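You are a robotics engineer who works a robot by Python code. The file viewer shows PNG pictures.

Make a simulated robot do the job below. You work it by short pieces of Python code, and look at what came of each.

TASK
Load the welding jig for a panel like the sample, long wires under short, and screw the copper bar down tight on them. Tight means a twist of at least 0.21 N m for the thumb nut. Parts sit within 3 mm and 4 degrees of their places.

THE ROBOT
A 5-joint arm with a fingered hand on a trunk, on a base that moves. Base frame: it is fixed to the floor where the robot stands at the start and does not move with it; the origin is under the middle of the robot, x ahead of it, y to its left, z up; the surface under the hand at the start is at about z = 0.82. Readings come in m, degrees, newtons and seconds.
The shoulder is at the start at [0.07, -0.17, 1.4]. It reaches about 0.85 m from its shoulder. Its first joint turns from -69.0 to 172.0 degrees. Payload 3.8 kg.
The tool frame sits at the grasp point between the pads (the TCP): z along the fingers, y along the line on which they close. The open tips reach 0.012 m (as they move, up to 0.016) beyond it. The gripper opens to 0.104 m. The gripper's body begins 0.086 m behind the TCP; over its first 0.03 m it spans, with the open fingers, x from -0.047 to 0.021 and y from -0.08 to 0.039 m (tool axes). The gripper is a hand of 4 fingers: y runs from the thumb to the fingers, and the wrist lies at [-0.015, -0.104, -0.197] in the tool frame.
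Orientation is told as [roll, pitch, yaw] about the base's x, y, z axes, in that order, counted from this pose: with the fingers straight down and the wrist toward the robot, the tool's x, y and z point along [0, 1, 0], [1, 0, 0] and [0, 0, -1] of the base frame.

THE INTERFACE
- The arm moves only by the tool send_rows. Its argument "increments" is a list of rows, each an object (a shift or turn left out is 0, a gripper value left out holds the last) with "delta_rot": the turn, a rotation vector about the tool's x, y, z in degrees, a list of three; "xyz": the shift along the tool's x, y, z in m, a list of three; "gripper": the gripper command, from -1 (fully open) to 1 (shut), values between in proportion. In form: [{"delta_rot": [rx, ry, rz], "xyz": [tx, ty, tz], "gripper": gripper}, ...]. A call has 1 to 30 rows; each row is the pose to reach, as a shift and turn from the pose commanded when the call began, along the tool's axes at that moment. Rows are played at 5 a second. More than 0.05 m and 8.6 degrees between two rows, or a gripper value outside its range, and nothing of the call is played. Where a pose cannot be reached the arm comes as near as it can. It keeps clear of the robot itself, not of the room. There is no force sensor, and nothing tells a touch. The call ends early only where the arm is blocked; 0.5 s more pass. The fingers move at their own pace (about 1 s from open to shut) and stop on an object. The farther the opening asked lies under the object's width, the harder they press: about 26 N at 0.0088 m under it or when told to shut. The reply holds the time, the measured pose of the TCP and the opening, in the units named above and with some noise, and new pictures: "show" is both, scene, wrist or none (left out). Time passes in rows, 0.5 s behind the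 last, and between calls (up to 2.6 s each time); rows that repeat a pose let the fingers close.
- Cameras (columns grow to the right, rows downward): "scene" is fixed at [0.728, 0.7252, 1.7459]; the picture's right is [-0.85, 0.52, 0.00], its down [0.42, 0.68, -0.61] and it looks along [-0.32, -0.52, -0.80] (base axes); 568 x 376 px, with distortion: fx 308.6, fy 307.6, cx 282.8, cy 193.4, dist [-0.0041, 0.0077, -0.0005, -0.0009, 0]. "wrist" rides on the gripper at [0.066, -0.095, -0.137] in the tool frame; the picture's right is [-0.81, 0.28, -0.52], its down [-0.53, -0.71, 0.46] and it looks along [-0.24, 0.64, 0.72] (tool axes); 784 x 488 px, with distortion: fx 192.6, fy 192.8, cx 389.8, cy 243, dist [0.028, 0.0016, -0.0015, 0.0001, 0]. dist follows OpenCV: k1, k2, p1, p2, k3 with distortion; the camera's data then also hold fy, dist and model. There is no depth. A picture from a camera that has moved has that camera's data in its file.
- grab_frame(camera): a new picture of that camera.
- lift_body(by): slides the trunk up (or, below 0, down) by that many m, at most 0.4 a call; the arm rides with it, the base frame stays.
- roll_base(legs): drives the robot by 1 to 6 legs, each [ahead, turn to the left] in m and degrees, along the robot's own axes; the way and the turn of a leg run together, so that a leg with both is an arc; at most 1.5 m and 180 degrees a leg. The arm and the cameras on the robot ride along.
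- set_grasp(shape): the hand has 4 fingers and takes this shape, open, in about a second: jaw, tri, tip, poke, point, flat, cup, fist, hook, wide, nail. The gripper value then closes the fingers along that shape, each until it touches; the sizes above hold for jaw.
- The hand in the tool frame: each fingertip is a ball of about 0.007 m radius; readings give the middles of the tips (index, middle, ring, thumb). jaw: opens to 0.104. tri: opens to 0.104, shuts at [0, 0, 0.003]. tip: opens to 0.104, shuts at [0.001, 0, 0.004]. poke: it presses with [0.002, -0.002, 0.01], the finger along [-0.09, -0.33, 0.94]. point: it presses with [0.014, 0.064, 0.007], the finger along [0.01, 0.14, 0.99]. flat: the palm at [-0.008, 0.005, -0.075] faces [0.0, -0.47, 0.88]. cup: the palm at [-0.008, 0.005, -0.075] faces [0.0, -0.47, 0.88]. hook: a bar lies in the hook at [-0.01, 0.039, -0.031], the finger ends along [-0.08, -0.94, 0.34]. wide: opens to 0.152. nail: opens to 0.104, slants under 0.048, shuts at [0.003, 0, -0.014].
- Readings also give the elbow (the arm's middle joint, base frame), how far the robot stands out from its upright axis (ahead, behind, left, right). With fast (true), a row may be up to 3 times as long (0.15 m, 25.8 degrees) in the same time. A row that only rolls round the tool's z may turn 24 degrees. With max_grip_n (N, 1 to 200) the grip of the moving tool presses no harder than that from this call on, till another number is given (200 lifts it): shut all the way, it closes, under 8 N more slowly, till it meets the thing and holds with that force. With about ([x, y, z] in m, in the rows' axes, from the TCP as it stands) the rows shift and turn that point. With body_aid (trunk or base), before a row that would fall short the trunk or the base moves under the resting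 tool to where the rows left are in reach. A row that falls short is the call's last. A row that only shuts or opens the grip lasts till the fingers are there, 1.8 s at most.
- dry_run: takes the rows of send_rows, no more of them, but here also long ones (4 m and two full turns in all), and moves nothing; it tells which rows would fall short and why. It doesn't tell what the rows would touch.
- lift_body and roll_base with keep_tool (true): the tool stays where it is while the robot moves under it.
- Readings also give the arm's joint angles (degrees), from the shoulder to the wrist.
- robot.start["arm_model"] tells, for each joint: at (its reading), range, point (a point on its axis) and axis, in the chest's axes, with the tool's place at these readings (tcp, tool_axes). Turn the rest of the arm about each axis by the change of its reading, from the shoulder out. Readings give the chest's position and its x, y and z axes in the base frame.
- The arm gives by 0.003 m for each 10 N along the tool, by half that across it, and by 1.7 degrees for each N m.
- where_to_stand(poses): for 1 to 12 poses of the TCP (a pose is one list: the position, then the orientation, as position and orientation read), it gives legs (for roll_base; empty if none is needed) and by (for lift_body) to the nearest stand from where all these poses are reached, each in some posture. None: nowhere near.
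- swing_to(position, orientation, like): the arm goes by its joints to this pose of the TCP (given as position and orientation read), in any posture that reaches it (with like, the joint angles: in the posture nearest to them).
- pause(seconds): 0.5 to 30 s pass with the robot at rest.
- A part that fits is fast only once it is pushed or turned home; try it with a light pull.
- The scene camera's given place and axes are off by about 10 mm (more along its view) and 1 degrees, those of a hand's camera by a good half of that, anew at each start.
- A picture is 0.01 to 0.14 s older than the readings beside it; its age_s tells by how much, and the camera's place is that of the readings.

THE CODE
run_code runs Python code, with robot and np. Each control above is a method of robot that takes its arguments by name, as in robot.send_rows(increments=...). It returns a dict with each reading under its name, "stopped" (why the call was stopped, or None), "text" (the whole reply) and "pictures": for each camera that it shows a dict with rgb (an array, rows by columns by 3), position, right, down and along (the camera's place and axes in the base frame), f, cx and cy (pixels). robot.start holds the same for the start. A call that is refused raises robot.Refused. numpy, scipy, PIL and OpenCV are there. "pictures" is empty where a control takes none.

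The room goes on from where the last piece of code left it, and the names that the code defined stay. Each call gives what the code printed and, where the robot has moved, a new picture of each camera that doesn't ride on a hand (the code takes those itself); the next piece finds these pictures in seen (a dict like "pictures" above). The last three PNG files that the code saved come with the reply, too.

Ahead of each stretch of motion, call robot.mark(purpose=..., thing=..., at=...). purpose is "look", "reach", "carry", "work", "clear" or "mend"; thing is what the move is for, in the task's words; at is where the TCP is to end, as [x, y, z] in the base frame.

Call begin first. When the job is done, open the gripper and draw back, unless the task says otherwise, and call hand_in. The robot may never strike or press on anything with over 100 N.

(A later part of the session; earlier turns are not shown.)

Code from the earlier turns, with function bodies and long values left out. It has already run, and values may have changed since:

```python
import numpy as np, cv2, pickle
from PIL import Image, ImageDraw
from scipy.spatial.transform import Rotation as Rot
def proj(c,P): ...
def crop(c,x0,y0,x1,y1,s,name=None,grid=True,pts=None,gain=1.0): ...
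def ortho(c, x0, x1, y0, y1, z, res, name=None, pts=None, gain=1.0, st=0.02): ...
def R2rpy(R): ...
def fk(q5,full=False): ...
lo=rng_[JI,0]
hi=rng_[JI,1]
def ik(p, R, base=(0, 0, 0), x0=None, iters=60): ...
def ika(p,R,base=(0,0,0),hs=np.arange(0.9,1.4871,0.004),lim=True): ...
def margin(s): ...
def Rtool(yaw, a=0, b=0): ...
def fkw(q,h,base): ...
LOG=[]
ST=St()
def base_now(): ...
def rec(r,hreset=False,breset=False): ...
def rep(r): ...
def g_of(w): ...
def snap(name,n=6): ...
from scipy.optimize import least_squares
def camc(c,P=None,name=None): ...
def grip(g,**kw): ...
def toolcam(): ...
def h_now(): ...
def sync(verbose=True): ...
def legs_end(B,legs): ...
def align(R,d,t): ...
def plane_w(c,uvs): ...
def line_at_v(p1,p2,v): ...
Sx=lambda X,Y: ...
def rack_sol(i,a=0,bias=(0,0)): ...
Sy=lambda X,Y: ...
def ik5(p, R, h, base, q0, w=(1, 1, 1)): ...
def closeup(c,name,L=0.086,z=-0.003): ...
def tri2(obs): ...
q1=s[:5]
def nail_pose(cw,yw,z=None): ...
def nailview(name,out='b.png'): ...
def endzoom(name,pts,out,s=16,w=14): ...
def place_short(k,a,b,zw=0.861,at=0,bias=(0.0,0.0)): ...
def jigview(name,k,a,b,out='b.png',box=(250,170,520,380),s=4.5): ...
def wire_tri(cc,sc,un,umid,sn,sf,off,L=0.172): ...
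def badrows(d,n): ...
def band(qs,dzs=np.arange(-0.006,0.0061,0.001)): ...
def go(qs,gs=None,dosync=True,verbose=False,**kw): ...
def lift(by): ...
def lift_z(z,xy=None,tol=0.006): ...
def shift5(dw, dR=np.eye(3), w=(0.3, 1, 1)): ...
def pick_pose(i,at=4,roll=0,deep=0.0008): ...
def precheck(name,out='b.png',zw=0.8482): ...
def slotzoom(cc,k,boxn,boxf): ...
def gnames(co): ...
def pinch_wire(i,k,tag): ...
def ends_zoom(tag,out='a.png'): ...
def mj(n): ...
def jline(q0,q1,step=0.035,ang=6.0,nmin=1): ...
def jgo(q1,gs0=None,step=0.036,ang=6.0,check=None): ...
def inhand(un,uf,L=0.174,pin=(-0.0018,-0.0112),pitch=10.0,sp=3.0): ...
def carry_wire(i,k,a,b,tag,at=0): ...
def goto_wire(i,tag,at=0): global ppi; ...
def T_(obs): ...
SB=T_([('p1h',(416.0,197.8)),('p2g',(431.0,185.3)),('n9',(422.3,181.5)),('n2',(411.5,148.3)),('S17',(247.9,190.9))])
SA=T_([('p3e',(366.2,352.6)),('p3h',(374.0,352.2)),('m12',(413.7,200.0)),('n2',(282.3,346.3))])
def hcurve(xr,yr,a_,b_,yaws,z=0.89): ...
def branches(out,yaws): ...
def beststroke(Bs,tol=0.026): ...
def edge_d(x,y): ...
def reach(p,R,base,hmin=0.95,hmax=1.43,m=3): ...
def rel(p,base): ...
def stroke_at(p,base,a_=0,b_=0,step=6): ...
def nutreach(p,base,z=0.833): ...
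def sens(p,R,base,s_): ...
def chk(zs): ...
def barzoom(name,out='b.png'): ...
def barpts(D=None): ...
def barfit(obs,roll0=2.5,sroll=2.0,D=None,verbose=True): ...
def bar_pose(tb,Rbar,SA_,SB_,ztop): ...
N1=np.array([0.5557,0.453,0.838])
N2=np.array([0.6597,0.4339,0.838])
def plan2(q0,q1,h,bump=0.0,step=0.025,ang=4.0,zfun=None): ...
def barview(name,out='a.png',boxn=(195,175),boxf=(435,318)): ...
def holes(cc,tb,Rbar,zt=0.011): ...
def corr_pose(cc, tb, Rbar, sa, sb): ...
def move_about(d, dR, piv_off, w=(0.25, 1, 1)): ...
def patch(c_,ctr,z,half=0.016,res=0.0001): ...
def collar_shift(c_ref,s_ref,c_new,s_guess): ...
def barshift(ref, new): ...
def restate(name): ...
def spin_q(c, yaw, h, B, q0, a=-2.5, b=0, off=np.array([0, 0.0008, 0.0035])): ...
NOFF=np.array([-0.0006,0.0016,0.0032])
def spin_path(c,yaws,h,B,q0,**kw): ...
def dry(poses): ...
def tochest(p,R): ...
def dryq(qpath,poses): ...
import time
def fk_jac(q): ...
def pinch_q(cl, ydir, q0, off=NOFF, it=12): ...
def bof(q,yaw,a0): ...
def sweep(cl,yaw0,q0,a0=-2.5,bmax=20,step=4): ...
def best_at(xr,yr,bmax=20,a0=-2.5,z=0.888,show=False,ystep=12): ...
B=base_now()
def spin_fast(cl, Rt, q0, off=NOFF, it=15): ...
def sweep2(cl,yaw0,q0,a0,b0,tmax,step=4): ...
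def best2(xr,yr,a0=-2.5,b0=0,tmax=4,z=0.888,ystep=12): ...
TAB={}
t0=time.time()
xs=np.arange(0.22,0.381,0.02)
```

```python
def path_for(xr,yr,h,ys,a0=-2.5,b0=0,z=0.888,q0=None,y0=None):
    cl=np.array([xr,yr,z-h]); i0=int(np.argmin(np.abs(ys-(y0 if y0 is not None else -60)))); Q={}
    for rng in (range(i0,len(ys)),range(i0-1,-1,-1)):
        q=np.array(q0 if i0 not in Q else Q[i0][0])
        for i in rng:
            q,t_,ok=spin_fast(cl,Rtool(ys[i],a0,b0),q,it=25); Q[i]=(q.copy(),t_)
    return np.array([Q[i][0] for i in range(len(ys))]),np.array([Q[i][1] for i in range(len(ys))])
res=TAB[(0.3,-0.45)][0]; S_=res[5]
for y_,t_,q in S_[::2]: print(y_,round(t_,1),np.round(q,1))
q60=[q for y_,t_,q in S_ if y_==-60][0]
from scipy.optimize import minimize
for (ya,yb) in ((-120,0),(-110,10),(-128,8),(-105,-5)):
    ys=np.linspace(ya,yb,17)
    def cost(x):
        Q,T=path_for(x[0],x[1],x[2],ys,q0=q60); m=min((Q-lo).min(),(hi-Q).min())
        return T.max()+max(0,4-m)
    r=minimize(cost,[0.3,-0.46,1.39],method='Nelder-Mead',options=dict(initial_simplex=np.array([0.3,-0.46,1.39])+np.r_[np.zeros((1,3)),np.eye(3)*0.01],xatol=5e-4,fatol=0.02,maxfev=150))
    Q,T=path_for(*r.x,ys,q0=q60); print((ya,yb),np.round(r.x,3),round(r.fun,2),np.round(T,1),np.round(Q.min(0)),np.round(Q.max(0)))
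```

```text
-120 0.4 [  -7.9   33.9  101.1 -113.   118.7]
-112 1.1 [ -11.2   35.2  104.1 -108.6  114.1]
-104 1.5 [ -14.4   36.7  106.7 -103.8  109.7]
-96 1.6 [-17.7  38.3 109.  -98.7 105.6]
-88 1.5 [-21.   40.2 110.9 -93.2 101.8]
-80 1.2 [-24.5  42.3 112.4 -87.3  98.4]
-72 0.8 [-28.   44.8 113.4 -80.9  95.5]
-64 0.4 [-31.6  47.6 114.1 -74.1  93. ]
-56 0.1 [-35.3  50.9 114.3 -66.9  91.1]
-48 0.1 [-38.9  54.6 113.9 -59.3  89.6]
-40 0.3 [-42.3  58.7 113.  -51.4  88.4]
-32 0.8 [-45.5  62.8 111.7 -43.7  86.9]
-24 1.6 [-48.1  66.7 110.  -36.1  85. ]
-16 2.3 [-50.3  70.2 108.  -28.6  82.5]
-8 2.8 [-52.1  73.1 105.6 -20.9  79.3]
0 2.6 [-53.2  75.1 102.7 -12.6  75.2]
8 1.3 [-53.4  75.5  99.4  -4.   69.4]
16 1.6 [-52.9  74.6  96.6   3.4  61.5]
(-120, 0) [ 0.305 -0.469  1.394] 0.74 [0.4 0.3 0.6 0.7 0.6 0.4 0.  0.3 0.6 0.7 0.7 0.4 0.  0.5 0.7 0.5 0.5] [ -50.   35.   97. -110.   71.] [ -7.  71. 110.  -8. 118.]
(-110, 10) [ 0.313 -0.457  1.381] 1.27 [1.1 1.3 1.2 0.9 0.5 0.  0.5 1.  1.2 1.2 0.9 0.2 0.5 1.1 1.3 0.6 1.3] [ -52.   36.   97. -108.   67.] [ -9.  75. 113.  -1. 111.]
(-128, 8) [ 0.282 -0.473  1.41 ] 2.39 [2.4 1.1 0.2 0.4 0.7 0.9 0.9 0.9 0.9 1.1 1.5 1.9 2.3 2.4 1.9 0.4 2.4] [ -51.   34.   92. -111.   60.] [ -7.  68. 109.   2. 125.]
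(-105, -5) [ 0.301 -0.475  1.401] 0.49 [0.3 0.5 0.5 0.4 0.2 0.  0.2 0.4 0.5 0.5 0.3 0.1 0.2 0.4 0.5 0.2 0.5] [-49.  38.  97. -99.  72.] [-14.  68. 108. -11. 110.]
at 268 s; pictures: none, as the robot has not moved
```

```python
robot.mark(purpose='clear',thing='copper bar',at=[0.4997,-0.0166,0.91])
r=grip(g_of(0.036))
print(r['stands out'])
cc=barview('r8'); crop(cc,180,120,560,420,3.2,'b.png')
```

```text
t 269.9 stop None pos [0.4975, -0.0159, 0.8737] ori [-0.7, -0.6, -7.6] w 0.0351 h 1.3853
   meas-cmd mm [-0.9 -0.  -1.6] deg [0.19 0.07 0.01] dq [ 0.25 -0.28 -0.33  0.44 -0.3 ]
   tips [[0.0099, 0.0254, 0.0036], [-0.009, 0.0248, 0.0041], [-0.0248, -0.0063, -0.0559], [-0.0002, -0.0276, 0.0028]]
[0.272, 0.272, 0.309, 0.532]
at 270 s; pictures: scene, a.png, b.png
```

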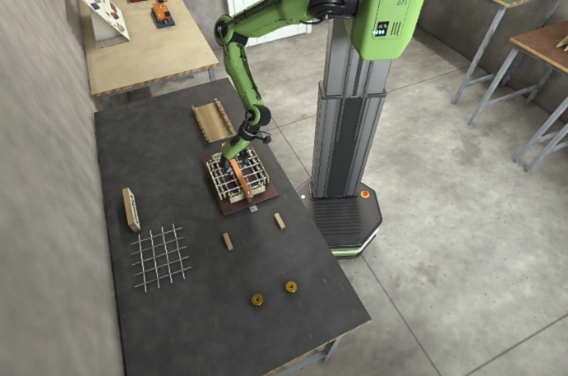

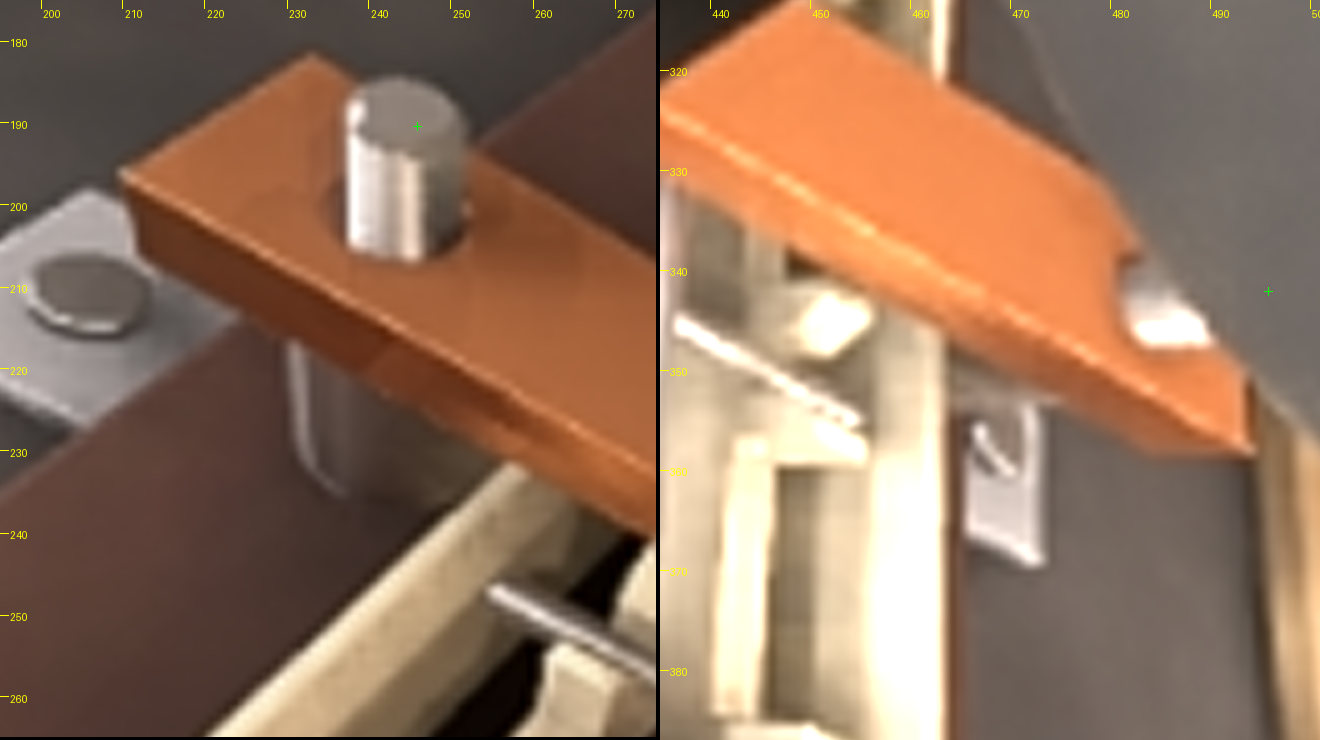

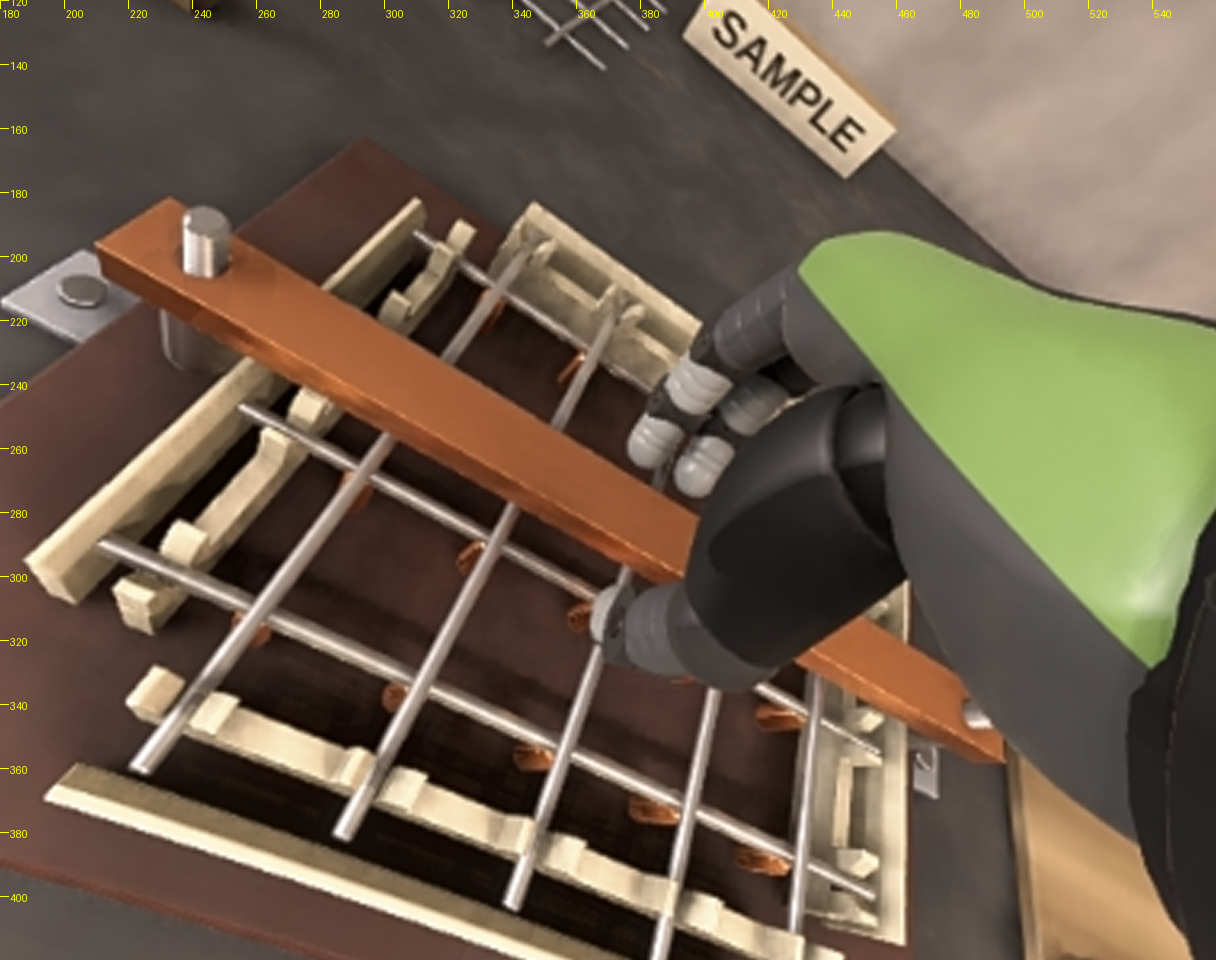

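```python
def retime(Q,step=0.04,ang=6.8,dqmax=10,nmin=2):
    Q=np.array(Q); F=[fk(q) for q in Q]
    d=[max(np.linalg.norm(a[0]-b[0])/step,Rot.from_matrix(a[1].T@b[1]).magnitude()/np.radians(ang),np.abs(qa-qb).max()/dqmax,1e-6) for a,b,qa,qb in zip(F[:-1],F[1:],Q[:-1],Q[1:])]
    Sx=np.r_[0,np.cumsum(d)]
    for n in range(nmin,61):
        r_=min(4,max(1,n//3)); v=np.minimum(1,np.minimum((np.arange(n)+0.7)/(r_+0.7),(n-np.arange(n)-0.4)/(r_+0.6)))
        if v.sum()>=Sx[-1]: break
    e=np.cumsum(v)/v.sum()
    return [np.array([np.interp(x*Sx[-1],Sx,Q[:,j]) for j in range(5)]) for x in e]
def track(P,Rs,q0,h,B,w=(1,1,0.3),wq=0.02):
    # exact positions, soft orientation
    Q=[np.array(q0[:5],float)]
    for p,R in zip(P,Rs):
        qp=Q[-1]
        def f(q):
            pp,RR=fkw(q,h,B); return np.r_[(pp-p)/0.0005,np.array(w)*Rot.from_matrix(RR@R.T).as_rotvec(degrees=True),wq*(q-qp)]
        Q.append(least_squares(f,np.clip(qp,lo+1.1,hi-1.1),bounds=(lo+1,hi-1)).x)
    return Q
def blend_path(q0,q1,h,B,zprof,n=40,xy_ease=None):
    # joint-space line, bent so that the TCP's height follows zprof(u) and it leaves/arrives upright
    (pa,Ra),(pb,Rb_)=fkw(q0,h,B),fkw(q1,h,B); Q=[np.array(q0,float)]
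    for u in np.linspace(0,1,n+1)[1:-1]:
        s=u if xy_ease is None else xy_ease(u)
        ql=q0+(q1-q0)*s; pl,Rl=fkw(ql,h,B); zt=zprof(u,pa[2],pb[2])
        def f(q):
            p,R=fkw(q,h,B); return np.r_[(p[2]-zt)/0.001,(R[2,0]-Rl[2,0])/0.04,(R[2,1]-Rl[2,1])/0.04,(p[:2]-pl[:2])/0.004,(q-ql)/10.0]
        Q.append(least_squares(f,np.clip(ql,lo+0.6,hi-0.6),bounds=(lo+0.5,hi-0.5)).x)
    return Q+[np.array(q1,float)]
def show(qs,h=None,B=None):
    h=h or h_now(); B=B or base_now()
    for q in qs:
        p,R=fkw(q,h,B); print('  ',np.round(p,4),np.round(R2rpy(R),1),np.round(q,1))
B=base_now(); h_=h_now(); sync()
gN2=np.r_[N2[:2],0.835]
x2,e=ik(gN2-Rtool(30,-1.3)@(NOFF*[1,1,0]),Rtool(30,-1.3),B,np.array([46.71,18.48,42.66,-55.79,21.17,1.26])); print(x2,e)
ease=lambda u:0 if u<0.06 else ((u-0.06)/0.94)**1.25
Q=blend_path(ST.q,x2[:5],h_,B,lambda u,za,zb:za+(zb-za)*(1-(1-u)**6),xy_ease=ease)
qs=retime(Q); print(len(qs)); show(qs)
```

```text
sync mm [-0.   0.2 -0.1] [0.05 0.02 0.01]
[ 44.6946  18.8249  49.4221 -59.4404  21.73     1.2386] 6.830822609080524e-06
20
   [ 0.4986 -0.0159  0.8806] [-1.  -1.  -7.2] [-47.6  57.3 116.1 -69.4 111.4]
   [ 0.4983 -0.0155  0.8934] [-1.3 -1.9 -6.2] [-49.9  60.8 118.7 -70.7 114.3]
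   [ 0.5004 -0.0131  0.9147] [-1.9 -4.  -6.2] [-52.3  65.6 122.4 -74.8 119. ]
   [ 0.5164 -0.0025  0.9377] [-2.5 -8.1 -7.4] [-49.8  67.4 124.4 -80.9 119.3]
   [0.5428 0.0159 0.9579] [ -2.9 -12.2  -9.3] [-41.9  64.9 123.5 -86.7 113.4]
   [0.5645 0.033  0.9673] [ -3.1 -13.7 -12.9] [-32.3  59.7 120.5 -91.4 105.7]
   [0.5815 0.0487 0.9721] [ -3.3 -13.5 -18. ] [-22.8  54.5 116.4 -96.3  99.4]
   [0.6006 0.0707 0.9757] [ -3.5 -11.9 -21.4] [-13.2  50.2 110.8 -99.2  92.9]
   [0.6213 0.1025 0.978 ] [ -3.6  -9.3 -20.1] [ -4.5  46.6 104.7 -97.9  84.9]
   [0.6373 0.1373 0.979 ] [ -3.4  -7.  -15.6] [  2.4  43.5  99.4 -94.4  76.6]
   [0.6491 0.1738 0.9794] [ -3.1  -5.  -10. ] [  8.5  40.3  94.3 -90.4  68.2]
   [0.6574 0.2111 0.9795] [-2.6 -3.3 -4.1] [ 14.2  37.   89.1 -86.4  60.2]
   [0.6629 0.2491 0.9796] [-2.  -2.1  1.9] [ 19.7  33.7  83.6 -82.4  52.7]
   [0.6659 0.2873 0.9796] [-1.4 -1.1  7.7] [ 25.   30.4  77.7 -78.3  45.6]
   [0.6669 0.3256 0.9796] [-0.9 -0.6 13.6] [ 30.1  27.2  71.3 -74.1  38.9]
   [0.6657 0.364  0.9796] [-0.4 -0.4 19.3] [ 35.3  24.1  64.3 -69.5  32.6]
   [0.6633 0.3939 0.9797] [-0.1 -0.6 23.9] [ 39.3  21.8  58.3 -65.5  27.9]
   [0.6608 0.4155 0.9797] [-0.  -0.9 27.2] [ 42.2  20.2  53.6 -62.3  24.5]
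   [0.6589 0.4287 0.9797] [-0.  -1.2 29.2] [ 44.   19.2  50.6 -60.2  22.5]
   [0.658  0.4336 0.9797] [ 0.  -1.3 30. ] [ 44.7  18.8  49.4 -59.4  21.7]
at 270 s; pictures: scene
```

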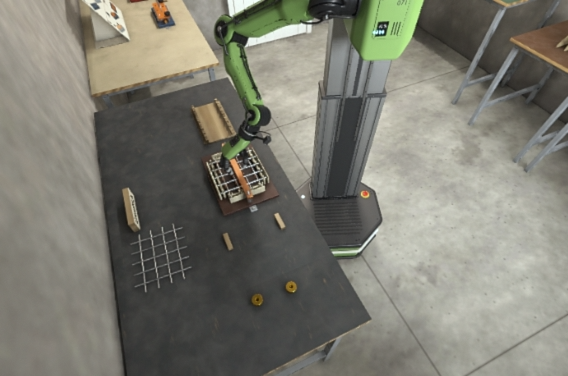

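```python
x2,e=ik(gN2-Rtool(31,-1.3)@(NOFF*[1,1,0]),Rtool(31,-1.3),B,x2); print(x2,e)
Q=blend_path(ST.q,x2[:5],h_,B,lambda u,za,zb:za+(zb-za)*(1-(1-u)**7),xy_ease=ease)
qs=retime(Q,step=0.036,ang=6); print(len(qs)); show(qs[:5])
robot.mark(purpose='reach',thing='thumb nut',at=[0.658,0.4336,0.835])
go(qs,[None,None,None,g_of(0.054)]+[None]*(len(qs)-4),verbose=True)
c=camc(snap('n1')); P=proj(c,np.array([N1,N2])); print(P)
crop(c,0,0,784,488,1.6,'a.png',pts=P)
ortho(c,N2[0]-0.05,N2[0]+0.05,N2[1]-0.05,N2[1]+0.05,0.838,0.00012,'b.png',pts=[N2],st=0.01)
```

```text
[ 45.1554  18.2643  42.5814 -52.8114  20.8993   1.2687] 1.3421593146604518e-05
21
   [ 0.4985 -0.0159  0.8805] [-1.  -1.  -7.1] [-47.6  57.3 116.1 -69.3 111.3]
   [ 0.4983 -0.0155  0.8929] [-1.3 -1.8 -6.2] [-49.8  60.6 118.5 -70.6 114.2]
   [ 0.5036 -0.0119  0.9107] [-1.8 -3.8 -5.9] [-51.3  64.6 121.2 -73.7 117.5]
   [ 0.5222 -0.0012  0.927 ] [-2.3 -7.1 -5.9] [-48.8  66.1 121.7 -77.1 116.8]
   [0.5494 0.0158 0.9389] [ -2.8 -10.1  -5.9] [-42.5  64.4 119.5 -79.3 111.3]
   mid [0. 0. 0. 0. 0. 0. 0. 0. 0. 0. 0. 0. 0. 0. 0. 0. 0. 0. 0. 0. 0.] wid [13 13 13 13 13 13 13 13 13 13 13 13 13 13 13 13 13 13 13 13 13]
   dz 0.0 min band 13
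t 274.5 stop None pos [0.6577, 0.4321, 0.9489] ori [0.0, -1.1, 30.9] w 0.0517 h 1.3853
   meas-cmd mm [-0.3 -1.5 -0.9] deg [-0.1   0.17 -0.1 ] dq [ 0.44  0.04 -1.08  0.51 -0.1 ]
[[242.9706 355.2326]
 [343.0568 309.5307]]
at 274 s; pictures: scene, a.png, b.png
```

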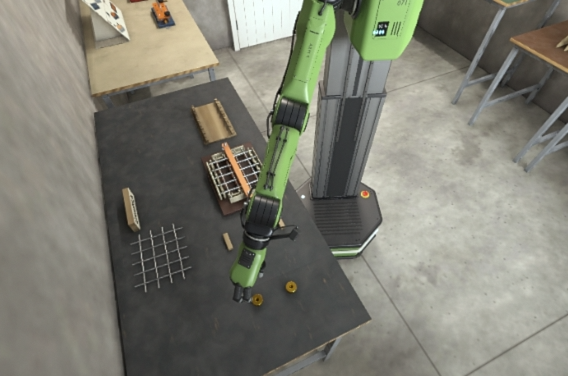

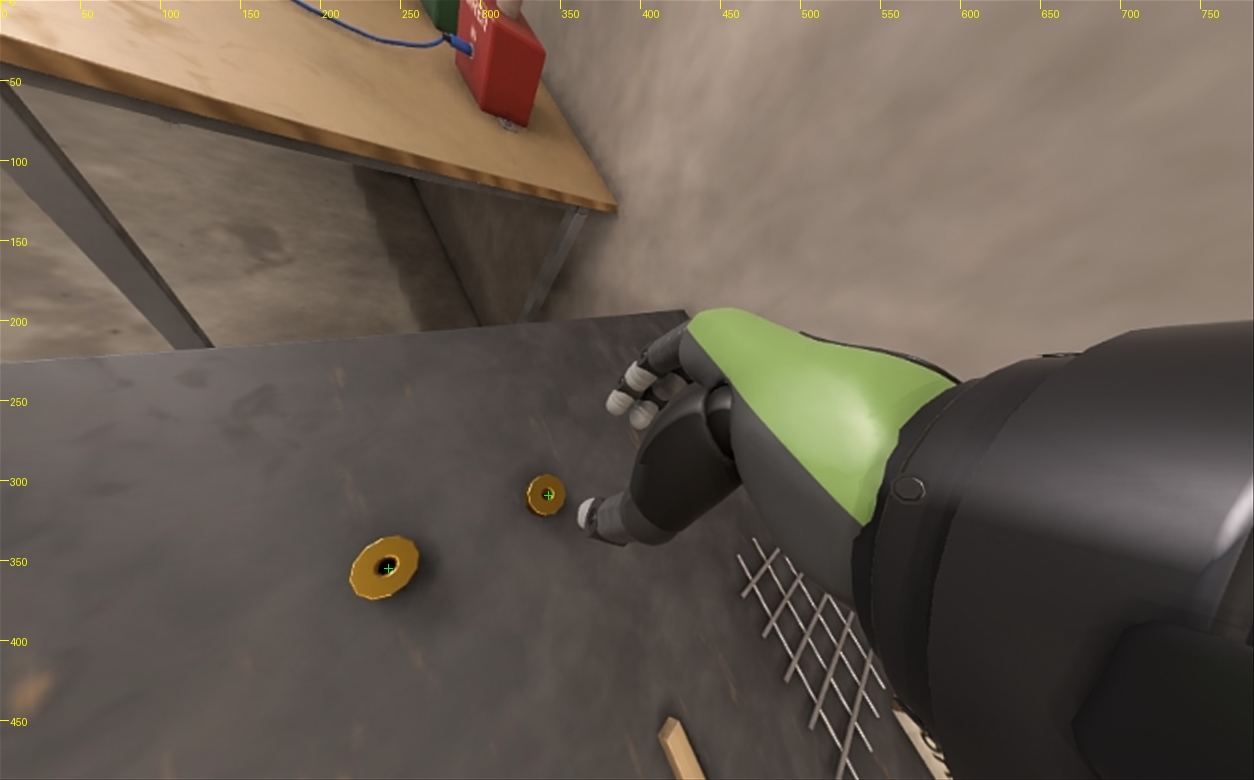

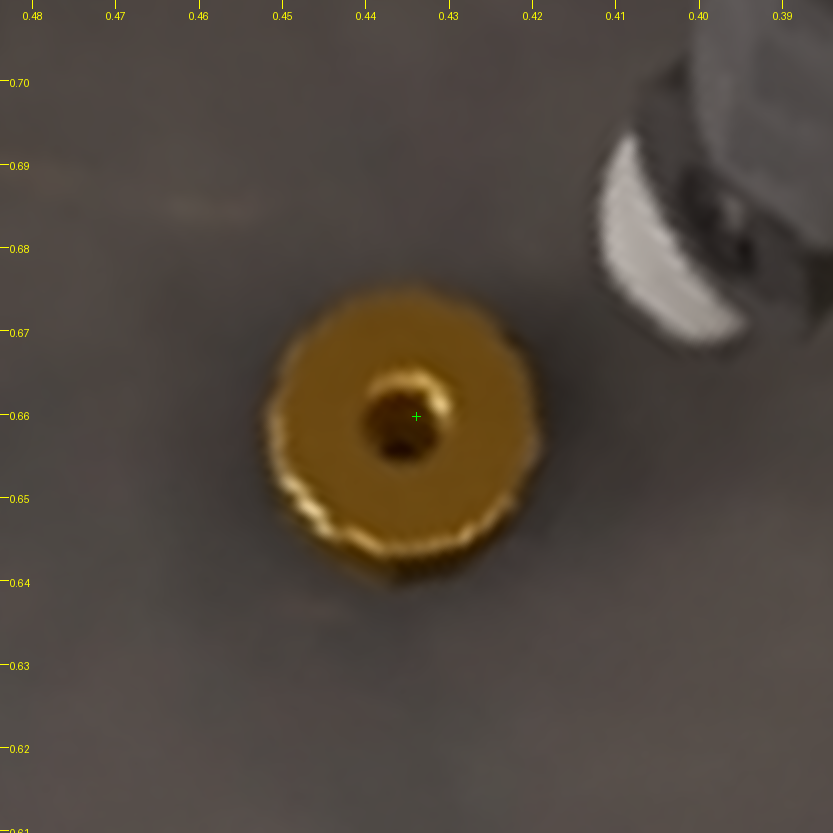

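```python
lift_z(0.852,xy=[0.658,0.433])
c=camc(snap('n2')); N2e=np.array([0.6595,0.4353,0.838]); P=proj(c,np.array([N1,N2e])); print(P,c['tool'][0])
crop(c,330,230,430,340,8,'a.png',pts=P)
ortho(c,N2[0]-0.04,N2[0]+0.04,N2[1]-0.04,N2[1]+0.04,0.838,0.0001,'b.png',pts=[N2e],st=0.01)
print(LOG[-1]['fingertips'])
```

```text
t 276.2 stop None pos [0.6597, 0.4326, 0.8527] ori [0.0, -1.2, 30.8] w 0.0517 h 1.2856
   meas-cmd mm [ 1.9 -1.   1.9] deg [-0.05  0.09 -0.2 ] dq [ 0.44  0.14 -0.68  0.21  0.  ]
[[239.1432 347.9758]
 [375.7498 287.4641]] [0.6598 0.4332 0.8524]
[[0.0091, 0.0345, 0.0044], [-0.0089, 0.0345, 0.004], [-0.0248, -0.0063, -0.0559], [0.0006, -0.0344, 0.0032]]
at 276 s; pictures: scene, a.png, b.png
```

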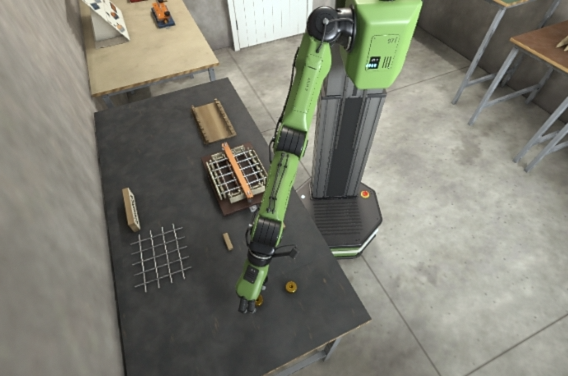

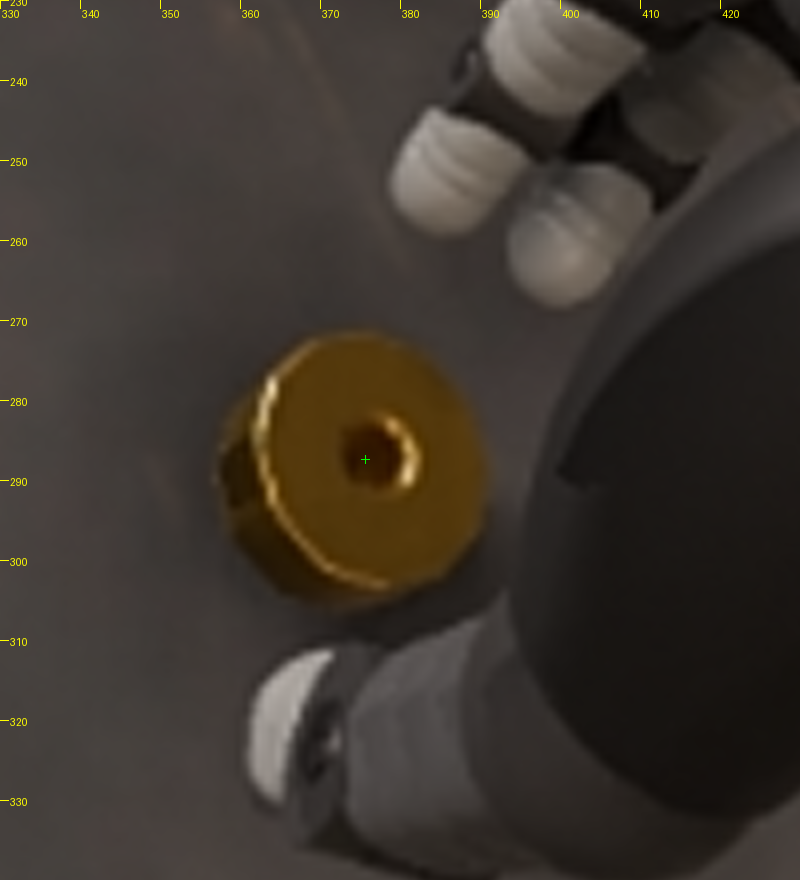

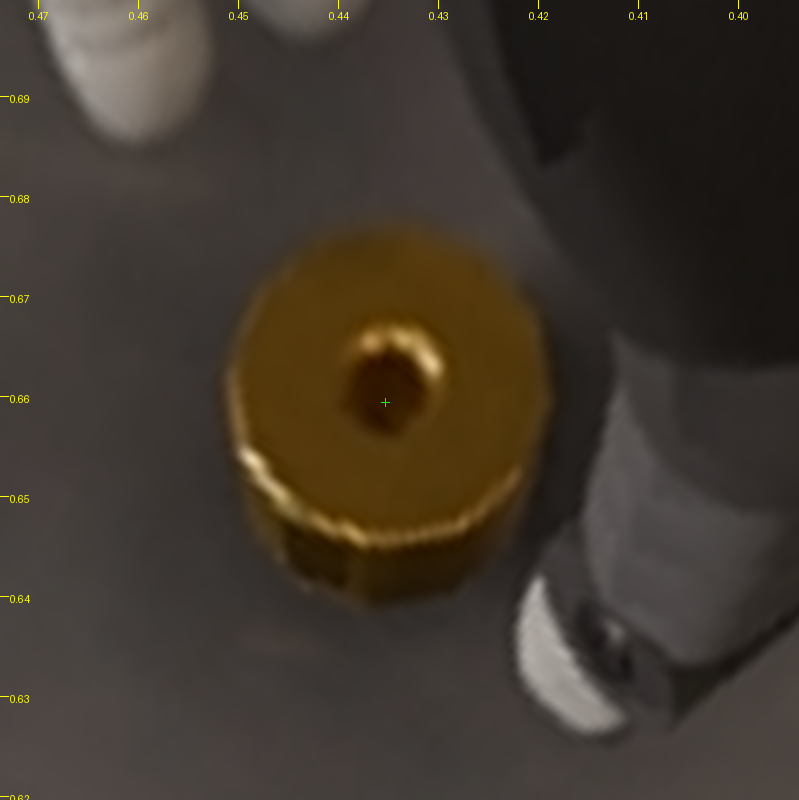

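```python
def down_path(dw,fr=(0.15,0.45,0.78,0.95,1.0),w=(1,1,0.15)):
    B=base_now(); h=h_now(); p,R=fkw(ST.q,h,B); dw=np.array(dw)
    P=[p+np.r_[dw[:2]*min(1,f*1.6),dw[2]*f] for f in fr]
    return track(P,[R]*len(P),ST.q,h,B,w=w,wq=0.002)[1:]
qs=down_path([0.0002,0.0015,-0.0170]); show(qs)
go(qs,verbose=True)
c=camc(snap('n3')); print(c['tool'][0])
ortho(c,N2[0]-0.04,N2[0]+0.04,N2[1]-0.04,N2[1]+0.04,0.838,0.0001,'b.png',pts=[c['tool'][0]+c['tool'][1]@NOFF],st=0.01)
```

```text
[0.6579 0.4339 0.8483] [ 0.  -1.3 31.1] [ 45.3  18.2  41.7 -52.1  20.8]
   [0.658  0.4347 0.8432] [ 0.  -1.3 31.4] [ 45.8  18.   39.9 -50.6  20.4]
   [0.658  0.4351 0.8376] [ 0.  -1.3 31.7] [ 46.2  17.9  37.9 -49.   20.1]
   [0.658  0.4351 0.8347] [ 0.  -1.3 31.8] [ 46.4  17.9  37.  -48.2  20. ]
   [0.658  0.4351 0.8338] [ 0.  -1.3 31.8] [ 46.5  17.8  36.7 -48.   19.9]
   mid [0. 0. 0. 0. 0.] wid [13 13 13 13 13]
   dz 0.0 min band 13
t 277.4 stop None pos [0.6577, 0.4357, 0.835] ori [0.1, -1.2, 31.8] w 0.0517 h 1.2855
   meas-cmd mm [-0.2  0.6  1. ] deg [ 0.01  0.12 -0.01] dq [ 0.3  -0.04 -0.37 -0.   -0.05]
[0.6579 0.4362 0.835 ]
at 277 s; pictures: scene, b.png
```

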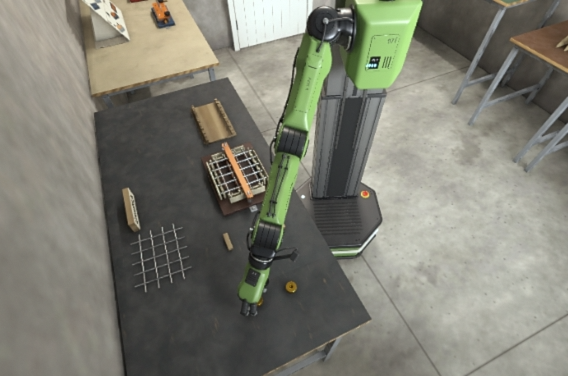

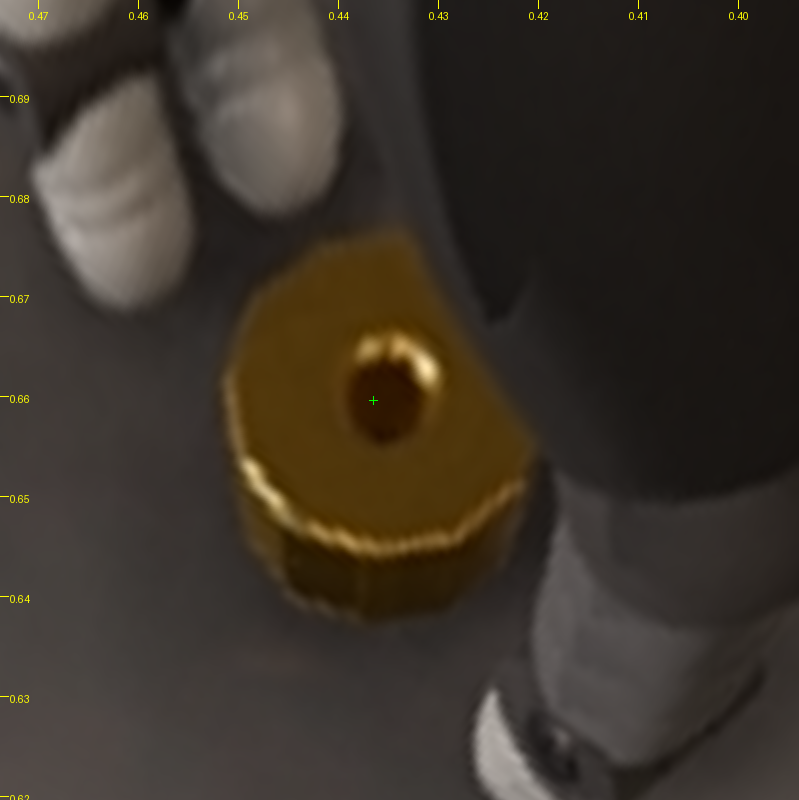

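```python
r=grip(1,max_grip_n=15)
c=camc(snap('n4')); print(c['tool'][0])
crop(c,345,235,425,325,9,'a.png')
ortho(c,N2[0]-0.04,N2[0]+0.04,N2[1]-0.04,N2[1]+0.04,0.838,0.0001,'b.png',pts=[c['tool'][0]+c['tool'][1]@NOFF],st=0.01)
```

```text
t 278.9 stop None pos [0.6587, 0.4356, 0.8349] ori [0.0, -1.2, 31.8] w 0.0229 h 1.2855
   meas-cmd mm [0.9 0.4 0.9] deg [-0.07  0.07 -0.01] dq [ 0.3   0.06 -0.37 -0.   -0.05]
   tips [[0.0085, 0.0183, 0.0035], [-0.0091, 0.0199, 0.004], [-0.0252, -0.0072, -0.0568], [0.0001, -0.0201, 0.0026]]
[0.6588 0.4357 0.8349]
at 279 s; pictures: scene, a.png, b.png
```

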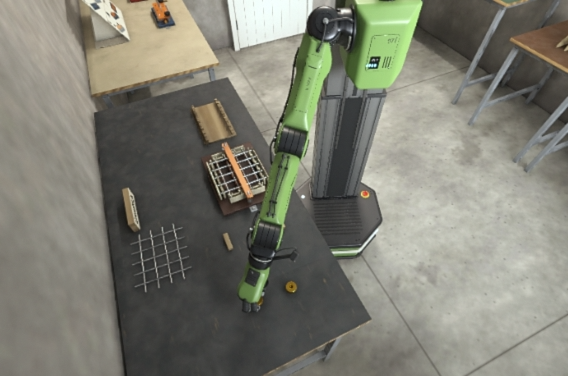

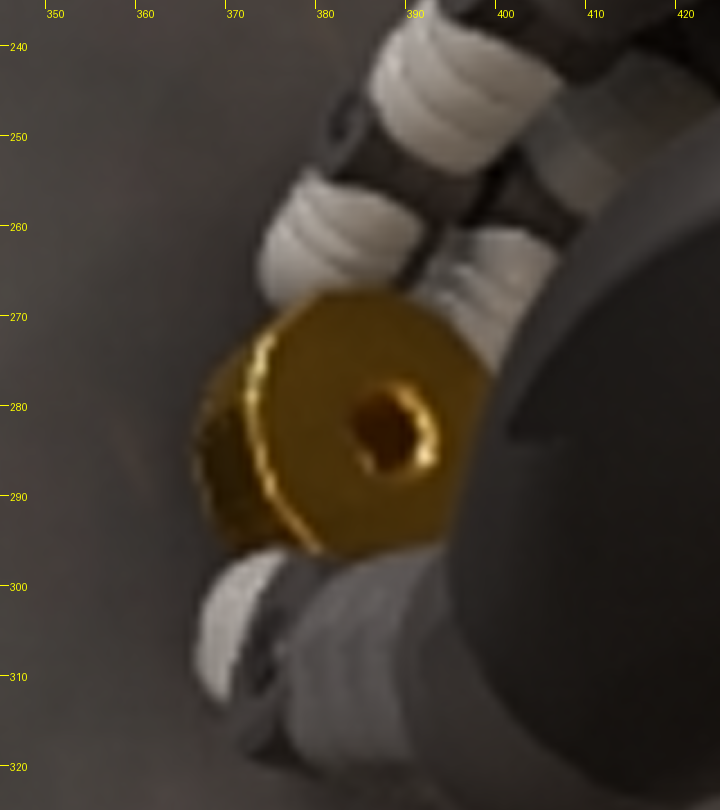

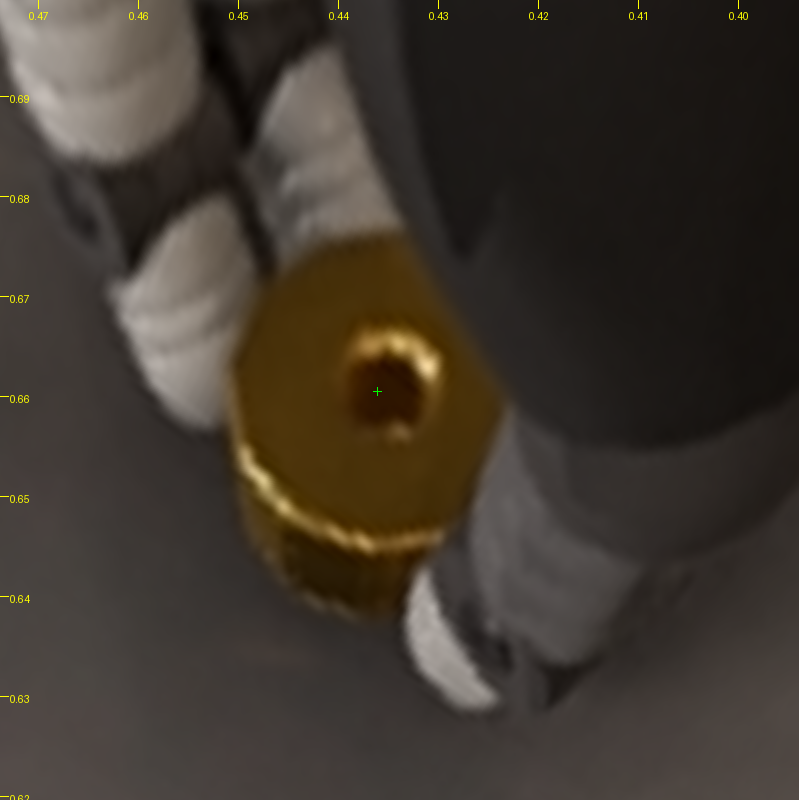

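```python
RELS=np.array([0.305,-0.469]); HS=1.394
B=base_now()
def leg_to(stud,B,x0):
    r=least_squares(lambda x:(rel(stud,legs_end(B,[list(x)]))[:2]-RELS)*1000,x0,x_scale=[0.01,1]); return r.x,r.fun
x,e=leg_to(SB,B,[-0.02,7]); Bn=legs_end(B,[list(x)]); print(x,e,Bn,edge_d(*Bn[:2]))
xa,e=leg_to(SA,Bn,[-0.1,-17]); Ba=legs_end(Bn,[list(xa)]); print(xa,e,Ba,edge_d(*Ba[:2]))
robot.mark(purpose='carry',thing='thumb nut',at=[float(SB[0]),float(SB[1]),0.90])
r=lift(HS-h_now()); print(r['fingertips'])
c=camc(snap('n5')); crop(c,345,235,425,325,9,'a.png')
```

```text
[-0.0292  8.6073] [ 0. -0.] (np.float64(-0.03262603419172286), np.float64(-0.011010880166914861), np.float64(69.45686121321864)) 0.3579650228787113
[ -0.0812 -19.3982] [-0.  0.] (np.float64(-0.0733044523201751), np.float64(-0.08078501457849259), np.float64(50.05864821571197)) 0.3897527906083299
t 280.8 stop None pos [0.6584, 0.4349, 0.9436] ori [0.0, -1.2, 31.8] w 0.0229 h 1.3937
   meas-cmd mm [ 0.5 -0.3  0.9] deg [-0.07  0.07 -0.01] dq [ 0.2   0.06 -0.27 -0.1  -0.05]
[[0.0085, 0.0183, 0.0035], [-0.0091, 0.0199, 0.004], [-0.0249, -0.0046, -0.0655], [0.0001, -0.0201, 0.0026]]
at 281 s; pictures: scene, a.png
```

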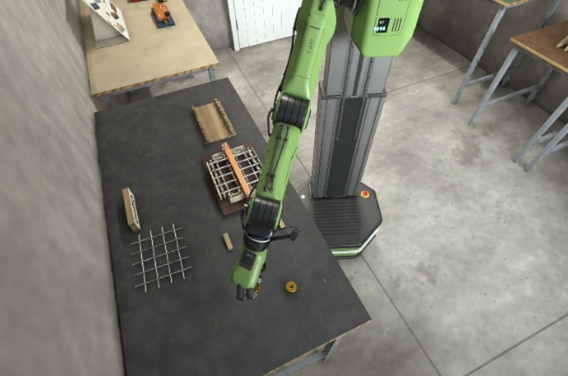

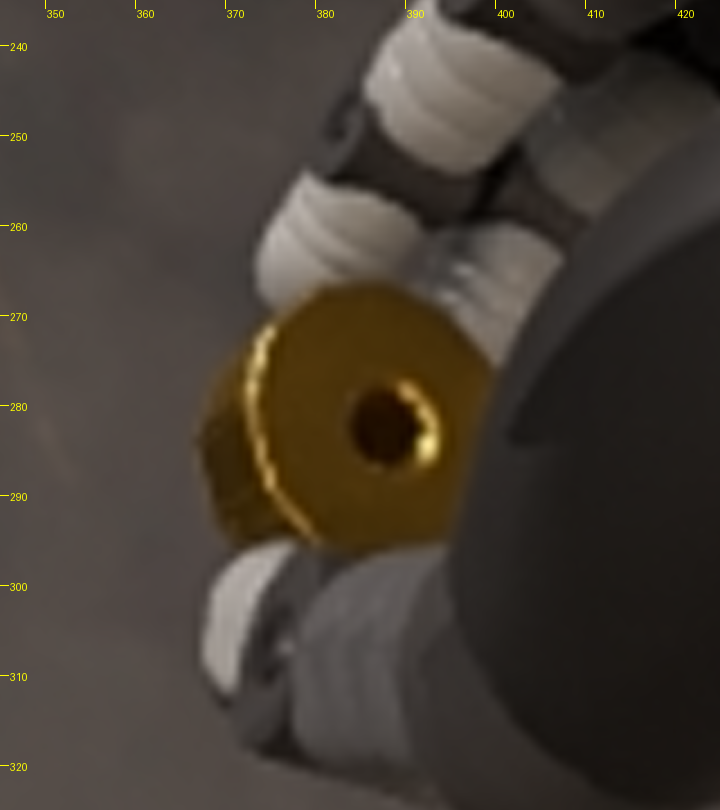

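```python
r=robot.roll_base(legs=[[float(x[0]),float(x[1])]]); rec(r,breset=True); rep(r); print(r['robot x, y, heading'],base_now(),rel(SB,base_now()))
B=base_now(); h_=h_now(); sync()
rB=rel(SB,B); ys=np.arange(-124,9,4.0)
for z_ in (0.897,0.888,0.882):
    Q,T=path_for(rB[0],rB[1],h_,ys,a0=-1.3,q0=q60,z=z_); print(z_,np.round(T,1))
print(np.round(Q[[0,1,2,-4,-3,-2,-1]],1))
```

```text
t 282.5 stop None pos [0.5761, 0.5068, 0.9428] ori [-0.1, -1.2, 40.5] w 0.0229 h 1.3938
   meas-cmd mm [1.5 1.3 0. ] deg [-0.16 -0.01 -0.02] dq [ 0.2   0.06 -0.17 -0.1  -0.05]
[-0.0315, -0.0092, 69.3] (np.float64(-0.0323), np.float64(-0.0119), np.float64(69.54990645341428)) [ 0.305  -0.4689  0.8871]
   sync mm [1.  0.1 1.2] [-0.11  0.02 -0.1 ]
0.897 [2.6 2.1 1.8 1.5 1.3 1.2 1.2 1.2 1.3 1.4 1.5 1.7 1.8 2.  2.2 2.3 2.4 2.5 2.4 2.3 2.  1.7 1.3 0.8 0.3 0.2 0.7 1.2 1.5 1.7 1.6 1.3 0.6 0.4]
0.888 [2.  1.6 1.2 0.9 0.7 0.6 0.5 0.5 0.6 0.6 0.8 0.9 1.1 1.3 1.5 1.7 1.8 1.9 1.9 1.9 1.8 1.7 1.5 1.2 1.  0.7 0.5 0.4 0.4 0.6 1.  1.6 2.5 3.7]
0.882 [1.7 1.2 0.8 0.5 0.3 0.2 0.1 0.1 0.1 0.2 0.3 0.5 0.6 0.8 1.  1.2 1.4 1.5 1.6 1.7 1.7 1.6 1.5 1.4 1.3 1.3 1.2 1.3 1.5 1.8 2.4 3.2 4.2 5.6]
[[  -5.2   33.9   94.1 -110.6  120.6]
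 [  -6.8   34.5   95.8 -108.6  118.1]
 [  -8.4   35.1   97.4 -106.5  115.8]
 [ -48.2   67.6   98.   -11.2   70.3]
 [ -48.4   67.8   96.7   -7.4   67.2]
 [ -48.4   67.8   95.3   -3.7   63.8]
 [ -48.3   67.6   94.    -0.2   60. ]]
at 282 s; pictures: scene
```

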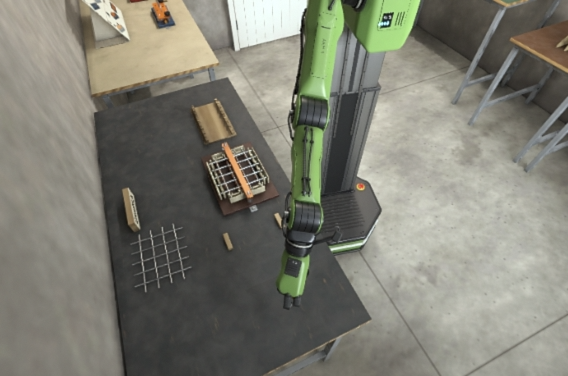

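```python
def toolortho(c,zt,hw=0.025,res=0.00006,name=None,circ=None,gain=1.6):
    tc=toolcam(); g=np.arange(-hw,hw,res); X,Y=np.meshgrid(-g,-g)   # up = +y (fingers), left = +x
    uv=proj(tc,np.c_[X.ravel(),Y.ravel(),np.full(X.size,zt)]).astype(np.float32)
    o=cv2.remap(c['rgb'].astype(np.float32)*gain,uv[:,0].reshape(X.shape),uv[:,1].reshape(X.shape),cv2.INTER_CUBIC)
    I=Image.fromarray(np.clip(o,0,255).astype(np.uint8)); d=ImageDraw.Draw(I)
    for t in np.arange(-0.02,0.0201,0.005):
        k=(hw-t)/res; d.line([(k,0),(k,8)],fill=(255,255,0)); d.text((k-6,10),'%d'%round(t*1000),fill=(255,255,0)); d.line([(0,k),(8,k)],fill=(255,255,0)); d.text((10,k-4),'%d'%round(t*1000),fill=(255,255,0))
    for (cx,cy,rr) in circ or []:
        a,b,r_=(hw-cx)/res,(hw-cy)/res,rr/res; d.ellipse([a-r_,b-r_,a+r_,b+r_],outline=(0,255,0))
    if name: I.save(name)
    return I
c=snap('n6',10)
toolortho(c,-0.003,name='a.png',circ=[(-0.002,0.0015,0.0158),(-0.002,0.0015,0.0055)])
toolortho(c,0.008,name='b.png',circ=[(-0.002,0.0015,0.0158)])
```

```text
at 282 s; pictures: a.png, b.png
```

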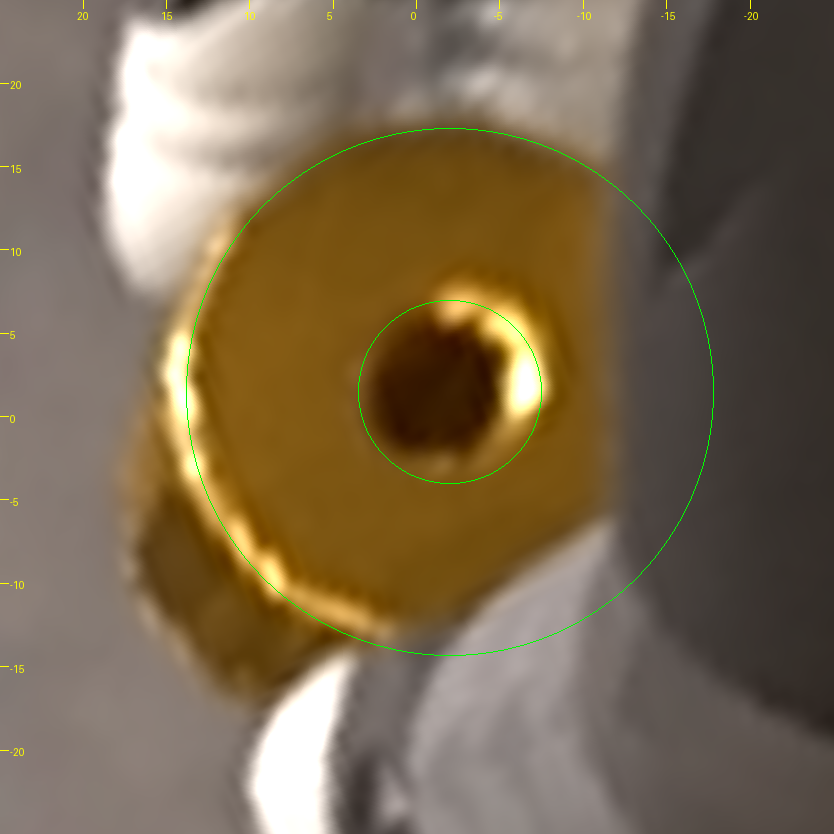

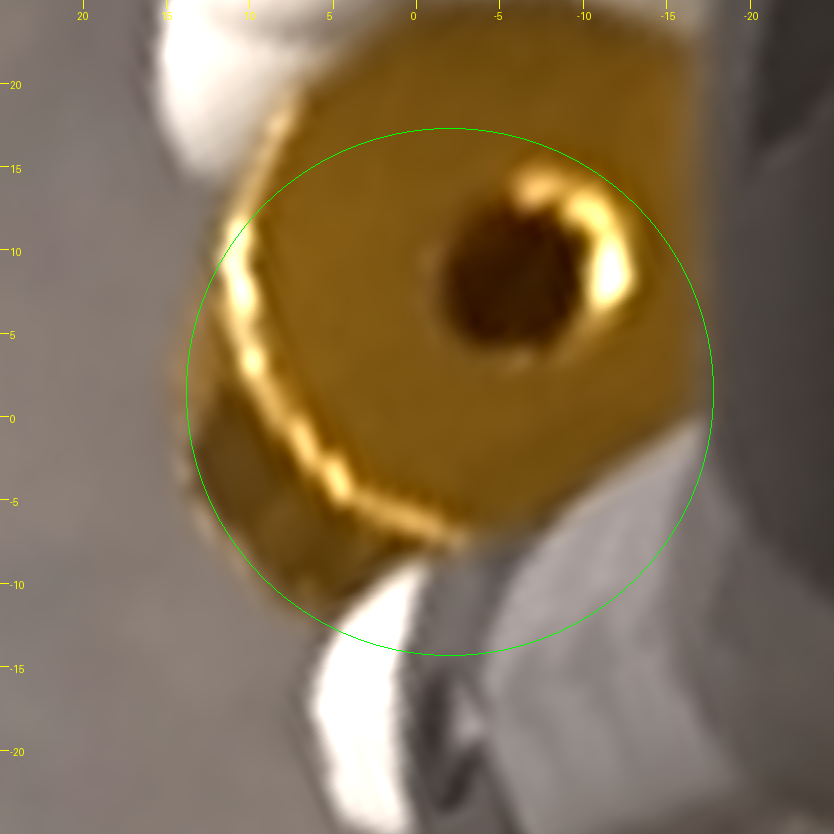

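```python
NOFF=np.array([-0.0010,0.0015,0.003]); A0=-1.2
def qspin(cw,ywr,q0,a0=None,off=None,h=None,B=None):
    # cw: the nut's centre (world), ywr: yaw relative to the base
    B=B or base_now(); h=h or h_now(); r_=rel(cw,B); q,t_,ok=spin_fast(np.array([r_[0],r_[1],cw[2]-h]),Rtool(ywr,A0 if a0 is None else a0,0),q0,off=NOFF if off is None else off,it=40)
    assert ok; return q,t_
qn=Q[list(ys).index(-16)]
for z_ in (0.922,0.915,0.905,0.897):
    for y_ in (-12,-16,-24,-32):
        q,t_=qspin(np.r_[SB[:2],z_],y_,qn); print(z_,y_,round(t_,1),np.round(q,1))
q1,_=qspin(np.r_[SB[:2],0.917],-16,qn)
Qp=blend_path(ST.q,q1,h_,B,lambda u,za,zb:za+(zb-za)*u**4)
qs=retime(Qp,step=0.032,ang=5.5); show(qs)
```

```text
Traceback (most recent call last):
  File "code217", line 9, in <module>
    q,t_=qspin(np.r_[SB[:2],z_],y_,qn); print(z_,y_,round(t_,1),np.round(q,1))
         ~~~~~^^^^^^^^^^^^^^^^^^^^^^^^
  File "code217", line 5, in qspin
    assert ok; return q,t_
           ^^
AssertionError
at 282 s; pictures: none, as the robot has not moved
```

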